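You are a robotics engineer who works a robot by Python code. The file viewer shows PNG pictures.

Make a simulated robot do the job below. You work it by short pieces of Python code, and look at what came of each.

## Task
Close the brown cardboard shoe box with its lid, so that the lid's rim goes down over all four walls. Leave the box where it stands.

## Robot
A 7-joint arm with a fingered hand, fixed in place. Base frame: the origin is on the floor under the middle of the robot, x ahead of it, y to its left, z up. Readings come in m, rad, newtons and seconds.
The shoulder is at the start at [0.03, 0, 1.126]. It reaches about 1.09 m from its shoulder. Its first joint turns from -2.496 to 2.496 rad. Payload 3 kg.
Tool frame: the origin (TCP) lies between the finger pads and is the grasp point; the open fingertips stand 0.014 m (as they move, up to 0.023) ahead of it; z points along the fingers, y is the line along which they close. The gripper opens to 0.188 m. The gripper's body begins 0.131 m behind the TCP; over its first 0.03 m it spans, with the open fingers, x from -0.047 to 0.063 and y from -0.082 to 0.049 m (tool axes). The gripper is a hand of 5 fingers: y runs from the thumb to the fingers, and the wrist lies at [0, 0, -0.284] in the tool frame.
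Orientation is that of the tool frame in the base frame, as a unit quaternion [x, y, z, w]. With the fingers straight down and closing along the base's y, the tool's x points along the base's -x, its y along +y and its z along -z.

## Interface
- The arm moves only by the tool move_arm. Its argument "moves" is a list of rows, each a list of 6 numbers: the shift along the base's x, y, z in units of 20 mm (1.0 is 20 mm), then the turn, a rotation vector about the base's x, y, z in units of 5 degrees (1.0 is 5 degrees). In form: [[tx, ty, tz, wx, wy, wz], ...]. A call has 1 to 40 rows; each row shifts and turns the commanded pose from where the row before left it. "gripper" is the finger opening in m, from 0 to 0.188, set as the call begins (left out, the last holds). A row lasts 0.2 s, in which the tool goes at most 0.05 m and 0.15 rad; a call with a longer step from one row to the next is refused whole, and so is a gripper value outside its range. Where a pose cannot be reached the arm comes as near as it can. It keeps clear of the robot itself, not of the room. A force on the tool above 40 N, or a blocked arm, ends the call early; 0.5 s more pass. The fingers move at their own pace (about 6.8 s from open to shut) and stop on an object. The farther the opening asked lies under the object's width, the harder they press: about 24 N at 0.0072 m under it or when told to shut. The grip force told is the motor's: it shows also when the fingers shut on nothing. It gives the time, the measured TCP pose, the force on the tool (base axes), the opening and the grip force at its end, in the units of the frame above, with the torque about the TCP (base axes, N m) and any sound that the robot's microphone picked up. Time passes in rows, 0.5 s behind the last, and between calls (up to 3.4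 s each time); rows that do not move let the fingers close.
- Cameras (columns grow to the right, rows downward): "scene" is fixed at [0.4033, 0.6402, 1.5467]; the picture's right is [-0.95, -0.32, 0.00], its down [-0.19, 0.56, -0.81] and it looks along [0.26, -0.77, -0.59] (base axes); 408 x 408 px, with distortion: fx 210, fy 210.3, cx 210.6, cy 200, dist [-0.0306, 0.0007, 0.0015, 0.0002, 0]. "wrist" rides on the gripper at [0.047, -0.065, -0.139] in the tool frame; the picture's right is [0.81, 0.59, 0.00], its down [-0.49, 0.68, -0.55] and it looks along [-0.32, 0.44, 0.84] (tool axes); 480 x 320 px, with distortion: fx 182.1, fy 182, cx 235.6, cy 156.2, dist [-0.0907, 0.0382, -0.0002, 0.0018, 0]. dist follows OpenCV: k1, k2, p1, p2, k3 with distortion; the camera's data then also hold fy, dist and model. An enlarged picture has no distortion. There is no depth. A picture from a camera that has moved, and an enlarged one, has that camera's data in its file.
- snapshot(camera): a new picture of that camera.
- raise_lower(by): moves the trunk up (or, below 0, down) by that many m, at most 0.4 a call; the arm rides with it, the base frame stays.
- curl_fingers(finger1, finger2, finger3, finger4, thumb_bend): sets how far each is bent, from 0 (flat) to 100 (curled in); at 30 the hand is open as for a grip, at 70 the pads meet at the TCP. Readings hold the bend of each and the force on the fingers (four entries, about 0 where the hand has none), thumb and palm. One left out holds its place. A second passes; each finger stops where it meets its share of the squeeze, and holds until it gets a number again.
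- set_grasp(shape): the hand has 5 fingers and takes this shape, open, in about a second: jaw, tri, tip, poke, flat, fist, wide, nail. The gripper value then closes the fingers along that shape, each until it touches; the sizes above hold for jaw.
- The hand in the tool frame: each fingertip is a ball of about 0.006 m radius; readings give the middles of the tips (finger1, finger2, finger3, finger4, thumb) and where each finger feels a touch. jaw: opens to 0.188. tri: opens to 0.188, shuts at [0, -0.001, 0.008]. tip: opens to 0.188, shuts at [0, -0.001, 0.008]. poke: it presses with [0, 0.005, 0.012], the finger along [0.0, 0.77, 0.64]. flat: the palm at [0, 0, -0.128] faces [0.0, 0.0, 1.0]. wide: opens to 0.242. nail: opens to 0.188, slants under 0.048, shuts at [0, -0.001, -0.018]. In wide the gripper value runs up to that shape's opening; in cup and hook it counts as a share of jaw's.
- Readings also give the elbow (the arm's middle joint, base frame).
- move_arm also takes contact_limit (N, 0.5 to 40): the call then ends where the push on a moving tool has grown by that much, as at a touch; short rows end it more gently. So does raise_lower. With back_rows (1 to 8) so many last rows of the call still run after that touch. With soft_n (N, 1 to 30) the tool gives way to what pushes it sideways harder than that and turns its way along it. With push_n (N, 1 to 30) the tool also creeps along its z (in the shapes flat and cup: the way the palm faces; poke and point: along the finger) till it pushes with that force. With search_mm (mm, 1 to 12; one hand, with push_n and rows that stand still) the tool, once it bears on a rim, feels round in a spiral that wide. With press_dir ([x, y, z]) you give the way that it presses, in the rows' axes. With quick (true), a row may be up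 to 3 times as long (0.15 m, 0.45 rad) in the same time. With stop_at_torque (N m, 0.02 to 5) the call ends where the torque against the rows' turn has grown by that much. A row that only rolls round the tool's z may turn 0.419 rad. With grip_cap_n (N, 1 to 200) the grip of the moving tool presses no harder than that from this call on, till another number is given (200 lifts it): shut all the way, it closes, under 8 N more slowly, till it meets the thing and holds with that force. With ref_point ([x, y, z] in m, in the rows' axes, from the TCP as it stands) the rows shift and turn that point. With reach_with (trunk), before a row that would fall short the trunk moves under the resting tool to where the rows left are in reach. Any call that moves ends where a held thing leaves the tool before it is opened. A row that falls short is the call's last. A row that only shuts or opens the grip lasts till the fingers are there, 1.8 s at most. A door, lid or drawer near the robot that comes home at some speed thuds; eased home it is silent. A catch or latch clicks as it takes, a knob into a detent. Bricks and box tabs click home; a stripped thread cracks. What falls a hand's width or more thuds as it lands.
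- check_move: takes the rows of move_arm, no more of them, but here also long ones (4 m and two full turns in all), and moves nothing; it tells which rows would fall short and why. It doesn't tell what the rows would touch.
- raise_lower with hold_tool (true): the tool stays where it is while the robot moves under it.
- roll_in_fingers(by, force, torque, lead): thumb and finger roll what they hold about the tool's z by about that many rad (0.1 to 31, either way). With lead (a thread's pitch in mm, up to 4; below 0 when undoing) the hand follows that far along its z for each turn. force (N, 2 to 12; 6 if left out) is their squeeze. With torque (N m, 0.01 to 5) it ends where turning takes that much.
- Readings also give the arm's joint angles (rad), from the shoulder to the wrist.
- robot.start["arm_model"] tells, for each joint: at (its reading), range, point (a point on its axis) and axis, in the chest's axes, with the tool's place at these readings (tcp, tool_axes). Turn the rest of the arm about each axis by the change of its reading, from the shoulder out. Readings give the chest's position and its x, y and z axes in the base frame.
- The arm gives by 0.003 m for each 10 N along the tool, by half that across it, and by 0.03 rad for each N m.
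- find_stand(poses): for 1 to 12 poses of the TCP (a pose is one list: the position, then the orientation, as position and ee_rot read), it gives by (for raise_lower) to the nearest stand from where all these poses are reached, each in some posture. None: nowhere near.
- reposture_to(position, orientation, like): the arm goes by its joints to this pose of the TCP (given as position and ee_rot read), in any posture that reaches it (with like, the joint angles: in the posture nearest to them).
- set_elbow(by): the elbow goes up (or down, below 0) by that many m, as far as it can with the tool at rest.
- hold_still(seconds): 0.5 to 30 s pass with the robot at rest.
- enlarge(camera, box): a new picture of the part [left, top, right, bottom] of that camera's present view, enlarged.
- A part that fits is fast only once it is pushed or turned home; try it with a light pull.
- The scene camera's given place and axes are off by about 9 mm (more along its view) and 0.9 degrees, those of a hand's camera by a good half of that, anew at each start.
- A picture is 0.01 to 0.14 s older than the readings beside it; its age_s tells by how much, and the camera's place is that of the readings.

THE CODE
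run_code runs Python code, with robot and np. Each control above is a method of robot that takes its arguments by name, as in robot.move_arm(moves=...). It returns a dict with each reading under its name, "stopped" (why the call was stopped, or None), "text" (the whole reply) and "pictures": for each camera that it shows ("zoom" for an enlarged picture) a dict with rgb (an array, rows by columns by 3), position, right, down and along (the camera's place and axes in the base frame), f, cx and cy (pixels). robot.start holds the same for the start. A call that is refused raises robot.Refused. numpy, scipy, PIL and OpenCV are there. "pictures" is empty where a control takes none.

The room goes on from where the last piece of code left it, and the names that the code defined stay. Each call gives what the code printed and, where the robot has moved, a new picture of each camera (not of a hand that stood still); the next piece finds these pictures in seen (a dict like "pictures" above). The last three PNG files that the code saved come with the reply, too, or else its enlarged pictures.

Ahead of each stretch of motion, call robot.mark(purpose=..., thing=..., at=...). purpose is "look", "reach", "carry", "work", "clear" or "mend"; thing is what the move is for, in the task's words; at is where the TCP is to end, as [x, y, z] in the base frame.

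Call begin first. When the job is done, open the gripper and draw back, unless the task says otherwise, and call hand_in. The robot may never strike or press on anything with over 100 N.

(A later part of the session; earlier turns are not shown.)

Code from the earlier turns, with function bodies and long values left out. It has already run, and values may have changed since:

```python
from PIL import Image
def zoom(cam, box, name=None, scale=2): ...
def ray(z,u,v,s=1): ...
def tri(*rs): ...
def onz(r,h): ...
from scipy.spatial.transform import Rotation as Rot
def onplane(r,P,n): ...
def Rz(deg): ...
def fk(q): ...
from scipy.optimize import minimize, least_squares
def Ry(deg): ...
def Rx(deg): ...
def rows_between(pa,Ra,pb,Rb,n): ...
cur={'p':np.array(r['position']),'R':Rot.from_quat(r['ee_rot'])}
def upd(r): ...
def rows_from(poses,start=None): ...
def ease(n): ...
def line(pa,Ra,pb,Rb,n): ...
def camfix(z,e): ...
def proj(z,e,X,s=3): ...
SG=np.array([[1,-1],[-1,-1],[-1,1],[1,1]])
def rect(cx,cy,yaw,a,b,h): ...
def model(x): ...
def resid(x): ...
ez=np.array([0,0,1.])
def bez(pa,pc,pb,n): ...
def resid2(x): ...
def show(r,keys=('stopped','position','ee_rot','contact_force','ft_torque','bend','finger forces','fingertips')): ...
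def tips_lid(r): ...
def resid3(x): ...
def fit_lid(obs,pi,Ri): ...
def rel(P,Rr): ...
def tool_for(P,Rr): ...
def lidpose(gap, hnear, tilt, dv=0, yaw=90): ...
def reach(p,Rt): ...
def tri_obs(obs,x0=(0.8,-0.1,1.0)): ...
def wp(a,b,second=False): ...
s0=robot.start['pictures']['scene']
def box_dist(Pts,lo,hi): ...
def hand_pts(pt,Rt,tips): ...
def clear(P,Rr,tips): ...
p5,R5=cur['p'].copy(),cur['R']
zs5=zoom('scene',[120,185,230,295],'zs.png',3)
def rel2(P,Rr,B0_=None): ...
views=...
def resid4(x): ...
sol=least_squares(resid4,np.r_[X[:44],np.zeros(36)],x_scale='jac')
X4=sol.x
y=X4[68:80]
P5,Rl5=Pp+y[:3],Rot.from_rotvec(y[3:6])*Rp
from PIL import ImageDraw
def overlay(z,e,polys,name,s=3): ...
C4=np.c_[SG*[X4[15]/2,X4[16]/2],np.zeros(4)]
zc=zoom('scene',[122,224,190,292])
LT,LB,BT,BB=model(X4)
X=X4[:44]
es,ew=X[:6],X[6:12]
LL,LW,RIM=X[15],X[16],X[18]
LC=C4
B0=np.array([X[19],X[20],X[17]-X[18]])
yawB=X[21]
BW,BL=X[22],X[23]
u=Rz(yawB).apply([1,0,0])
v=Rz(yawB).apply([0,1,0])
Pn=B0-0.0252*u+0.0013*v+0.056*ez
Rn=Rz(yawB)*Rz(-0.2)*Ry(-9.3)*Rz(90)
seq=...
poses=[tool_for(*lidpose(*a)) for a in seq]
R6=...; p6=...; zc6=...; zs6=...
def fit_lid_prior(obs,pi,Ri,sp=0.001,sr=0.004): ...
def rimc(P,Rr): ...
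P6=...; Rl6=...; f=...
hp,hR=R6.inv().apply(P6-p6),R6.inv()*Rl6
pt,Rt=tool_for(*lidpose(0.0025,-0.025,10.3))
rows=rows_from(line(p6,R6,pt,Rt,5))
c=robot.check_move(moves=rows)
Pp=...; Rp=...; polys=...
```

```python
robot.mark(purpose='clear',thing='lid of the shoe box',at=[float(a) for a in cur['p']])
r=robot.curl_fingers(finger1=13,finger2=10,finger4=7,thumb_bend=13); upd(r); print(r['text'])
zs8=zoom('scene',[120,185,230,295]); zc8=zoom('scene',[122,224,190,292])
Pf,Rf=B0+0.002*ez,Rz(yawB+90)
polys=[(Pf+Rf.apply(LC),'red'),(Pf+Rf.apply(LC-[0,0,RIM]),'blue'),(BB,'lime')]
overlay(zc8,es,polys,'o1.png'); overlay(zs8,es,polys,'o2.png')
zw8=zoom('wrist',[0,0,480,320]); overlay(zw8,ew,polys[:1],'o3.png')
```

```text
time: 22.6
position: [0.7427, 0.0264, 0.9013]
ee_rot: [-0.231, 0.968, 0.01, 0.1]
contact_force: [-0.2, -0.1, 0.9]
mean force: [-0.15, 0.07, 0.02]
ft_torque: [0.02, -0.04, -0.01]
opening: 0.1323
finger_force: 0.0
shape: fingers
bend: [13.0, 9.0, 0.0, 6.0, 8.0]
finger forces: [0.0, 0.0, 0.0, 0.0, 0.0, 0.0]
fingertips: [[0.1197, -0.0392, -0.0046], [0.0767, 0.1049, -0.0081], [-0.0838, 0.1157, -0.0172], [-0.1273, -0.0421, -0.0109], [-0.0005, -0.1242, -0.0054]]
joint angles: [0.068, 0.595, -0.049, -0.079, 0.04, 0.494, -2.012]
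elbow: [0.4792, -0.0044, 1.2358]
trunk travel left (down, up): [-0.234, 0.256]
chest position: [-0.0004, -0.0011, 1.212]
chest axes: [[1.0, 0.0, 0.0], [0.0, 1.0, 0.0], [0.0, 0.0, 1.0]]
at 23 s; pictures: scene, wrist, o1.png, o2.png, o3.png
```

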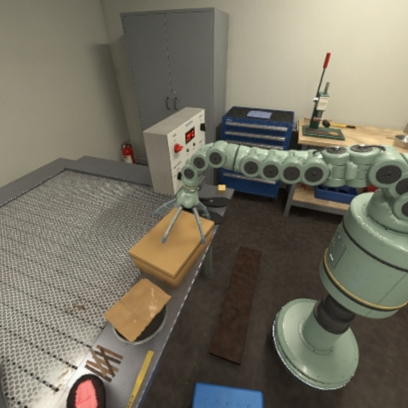

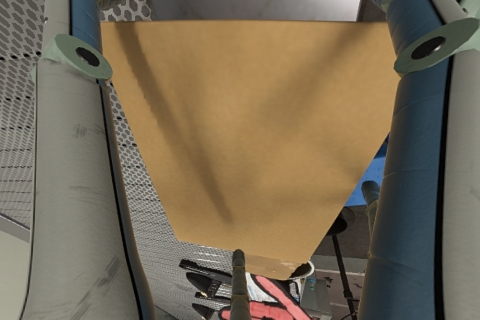

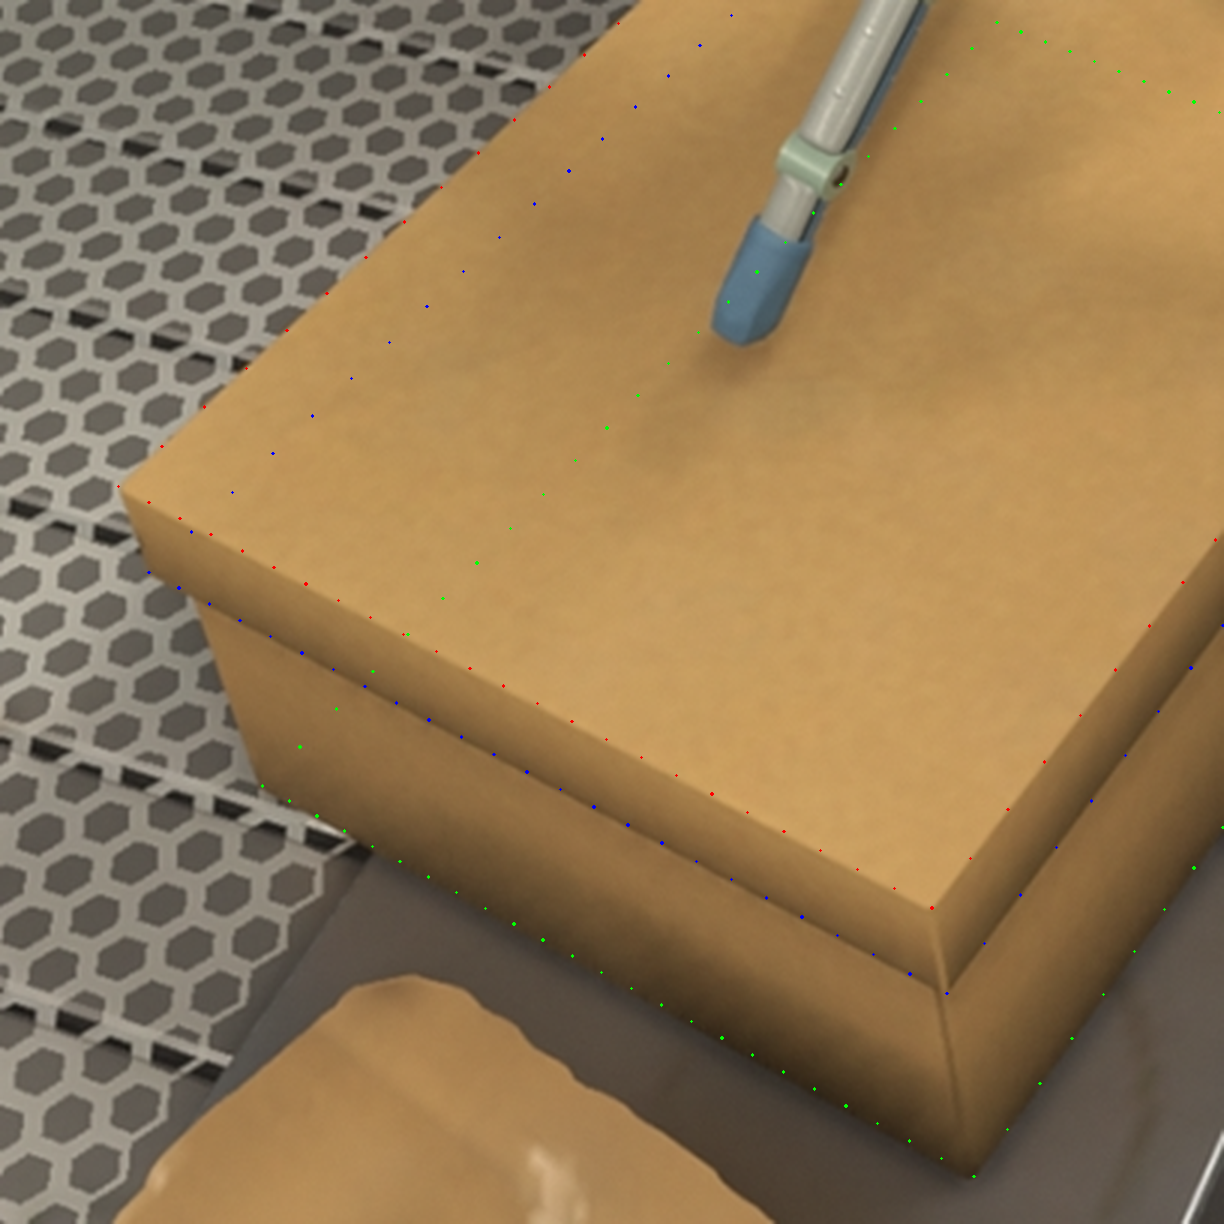

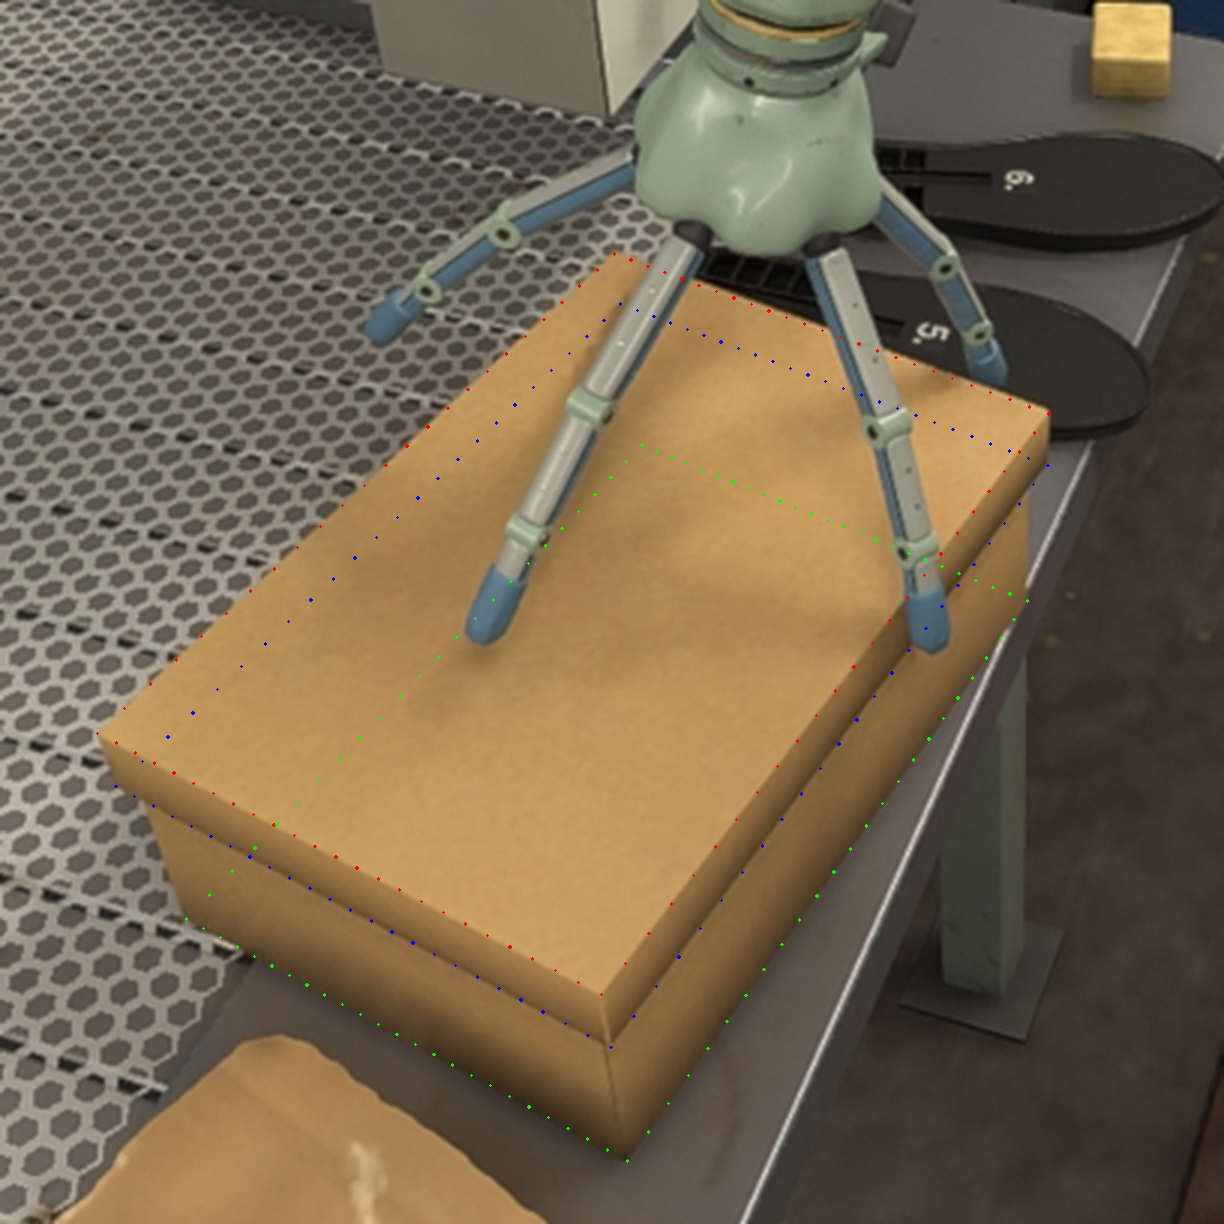

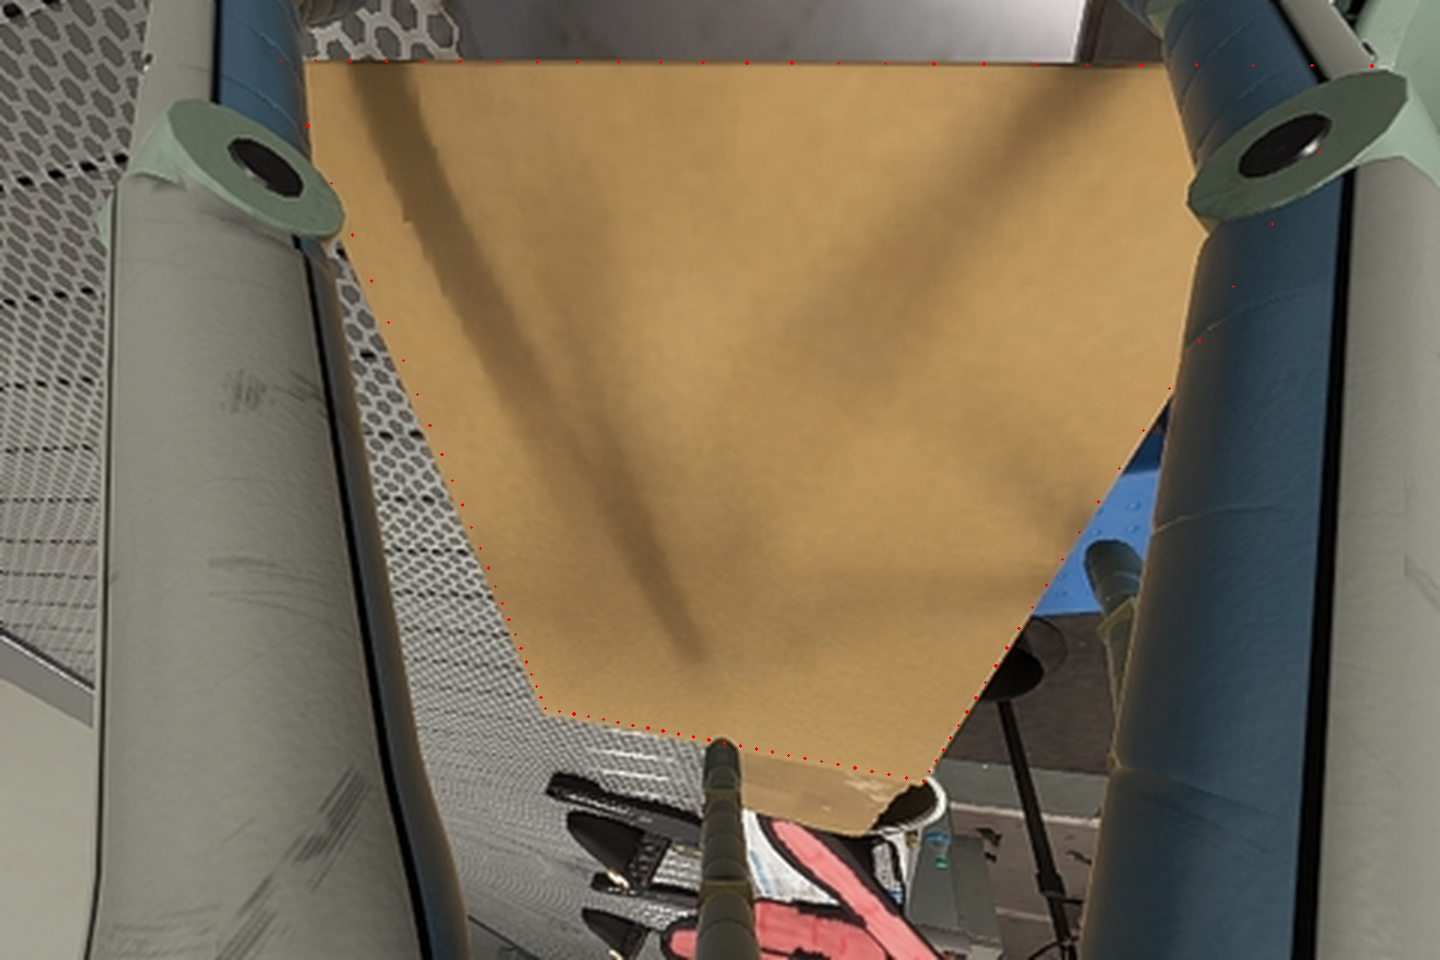

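```python
pa=cur['p']; pb=pa-0.20*u+0.12*ez
poses=[(p,cur['R']) for p in bez(pa,pa-0.06*u+0.08*ez,pb,11)]
pan=(np.array([0.82,-0.45,0.978]),np.array([0.935,-0.064,1.28])); kn=(np.array([0.78,-0.45,1.005]),np.array([0.82,-0.095,1.25]))
cl=[min(box_dist(hand_pts(p,R_,cur['r']['fingertips']),*pan),box_dist(hand_pts(p,R_,cur['r']['fingertips']),*kn)) for p,R_ in poses]; print(np.round(cl,3))
rows=rows_from(poses); c=robot.check_move(moves=rows); print(c['text'])
robot.mark(purpose='clear',thing='shoe box',at=[float(a) for a in pb])
if 'every row is in reach' in c['text'] and min(cl)>0.03:
    r=robot.move_arm(moves=rows); upd(r); show(r)
    zs9=zoom('scene',[120,185,230,295]); overlay(zs9,es,polys,'o2.png')
    s9=robot.snapshot(camera='scene')['pictures']['scene']
    Image.fromarray(np.hstack([s0['rgb'][90:,40:260],s9['rgb'][90:,40:260]])).resize((1320,954),Image.LANCZOS).save('cmp.png')
```

```text
[0.043 0.041 0.041 0.045 0.06  0.079 0.101 0.125 0.148 0.169 0.185]
every row is in reach
fingertips at the last pose, as now bent (base frame): [[0.458, -0.03, 1.002], [0.43, 0.118, 1.009], [0.563, 0.199, 1.05], [0.674, 0.078, 1.057], [0.601, -0.052, 1.028]]
stopped None
position [0.5454, 0.0582, 1.0195]
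ee_rot [-0.231, 0.968, 0.01, 0.101]
contact_force [0.0, 0.0, -0.8]
ft_torque [-0.02, 0.01, -0.02]
bend [13.0, 10.0, 0.0, 7.0, 8.0]
finger forces [0.0, 0.1, 0.0, 0.0, 0.0, 0.0]
fingertips [[0.1197, -0.0392, -0.0046], [0.076, 0.1044, -0.008], [-0.0838, 0.1157, -0.0172], [-0.1271, -0.0415, -0.0093], [-0.0005, -0.1242, -0.0054]]
at 26 s; pictures: scene, wrist, o2.png, cmp.png
```

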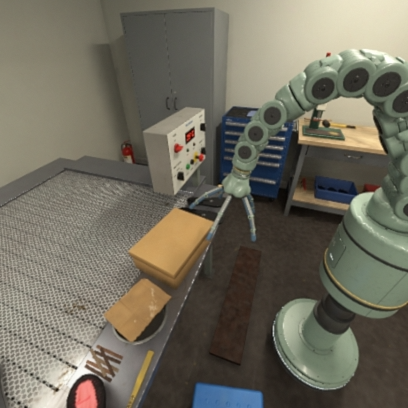

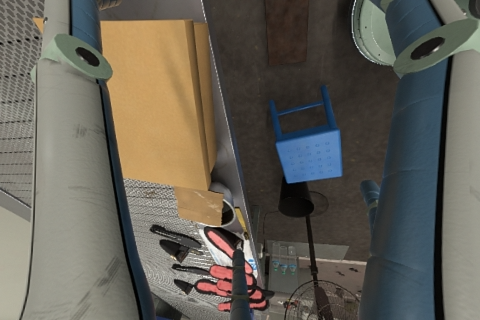

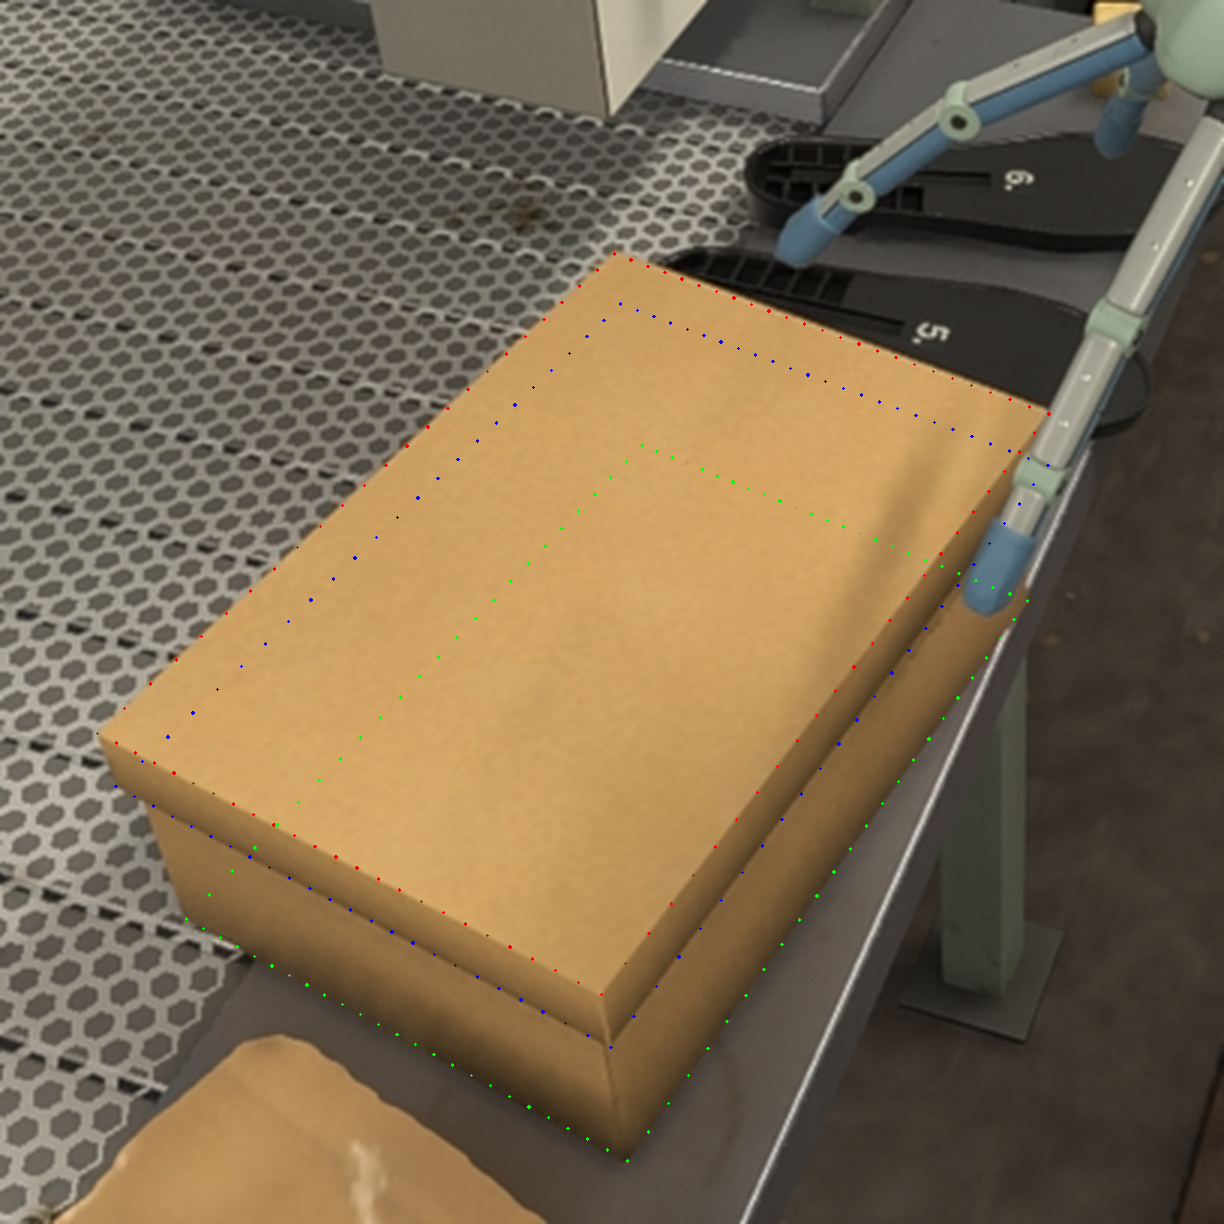

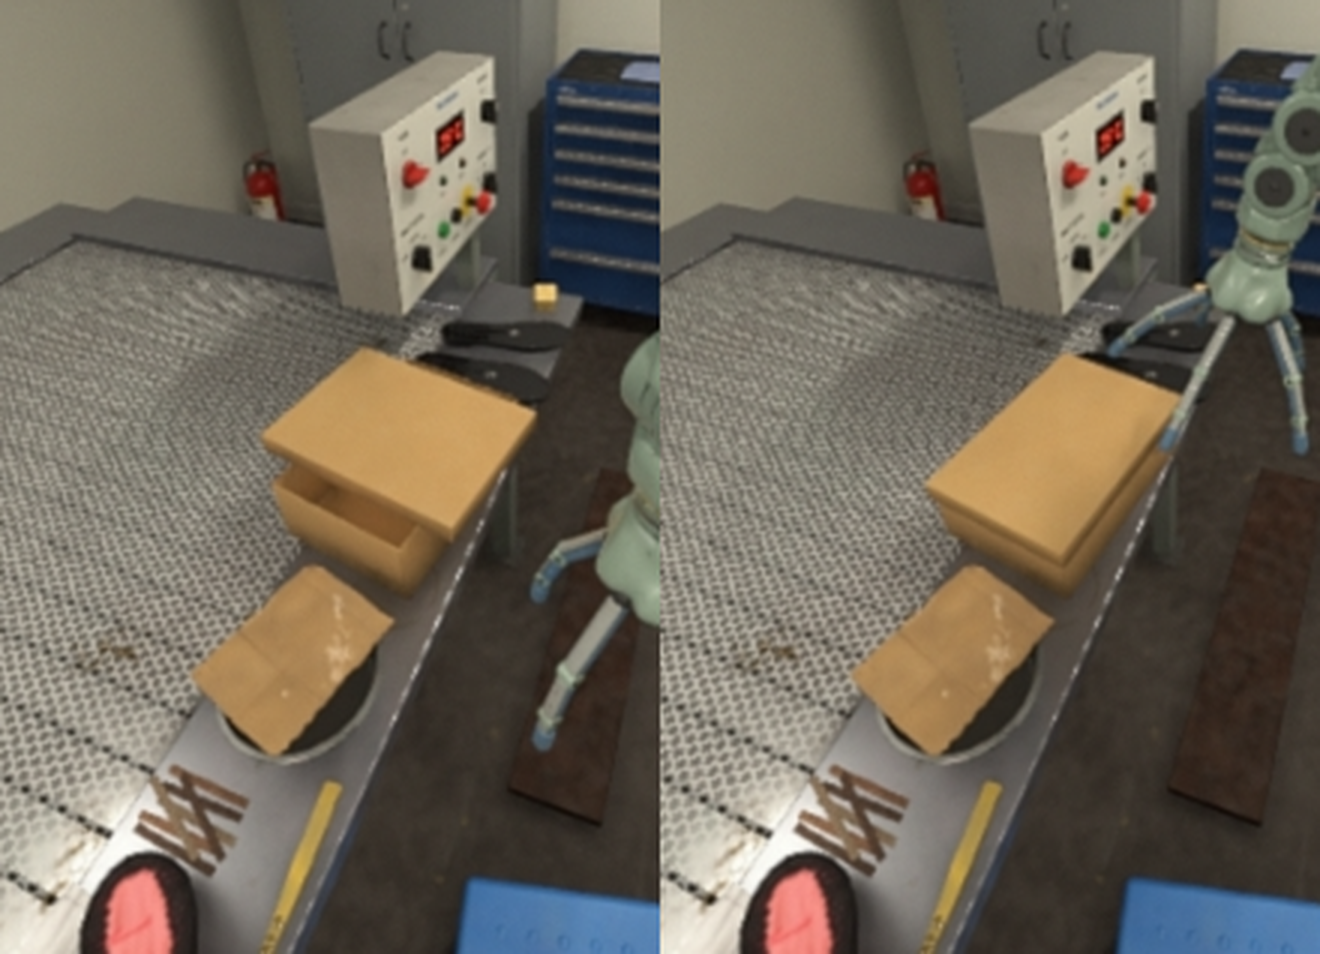

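Request:
hand_in()

```text
Handed in.
```

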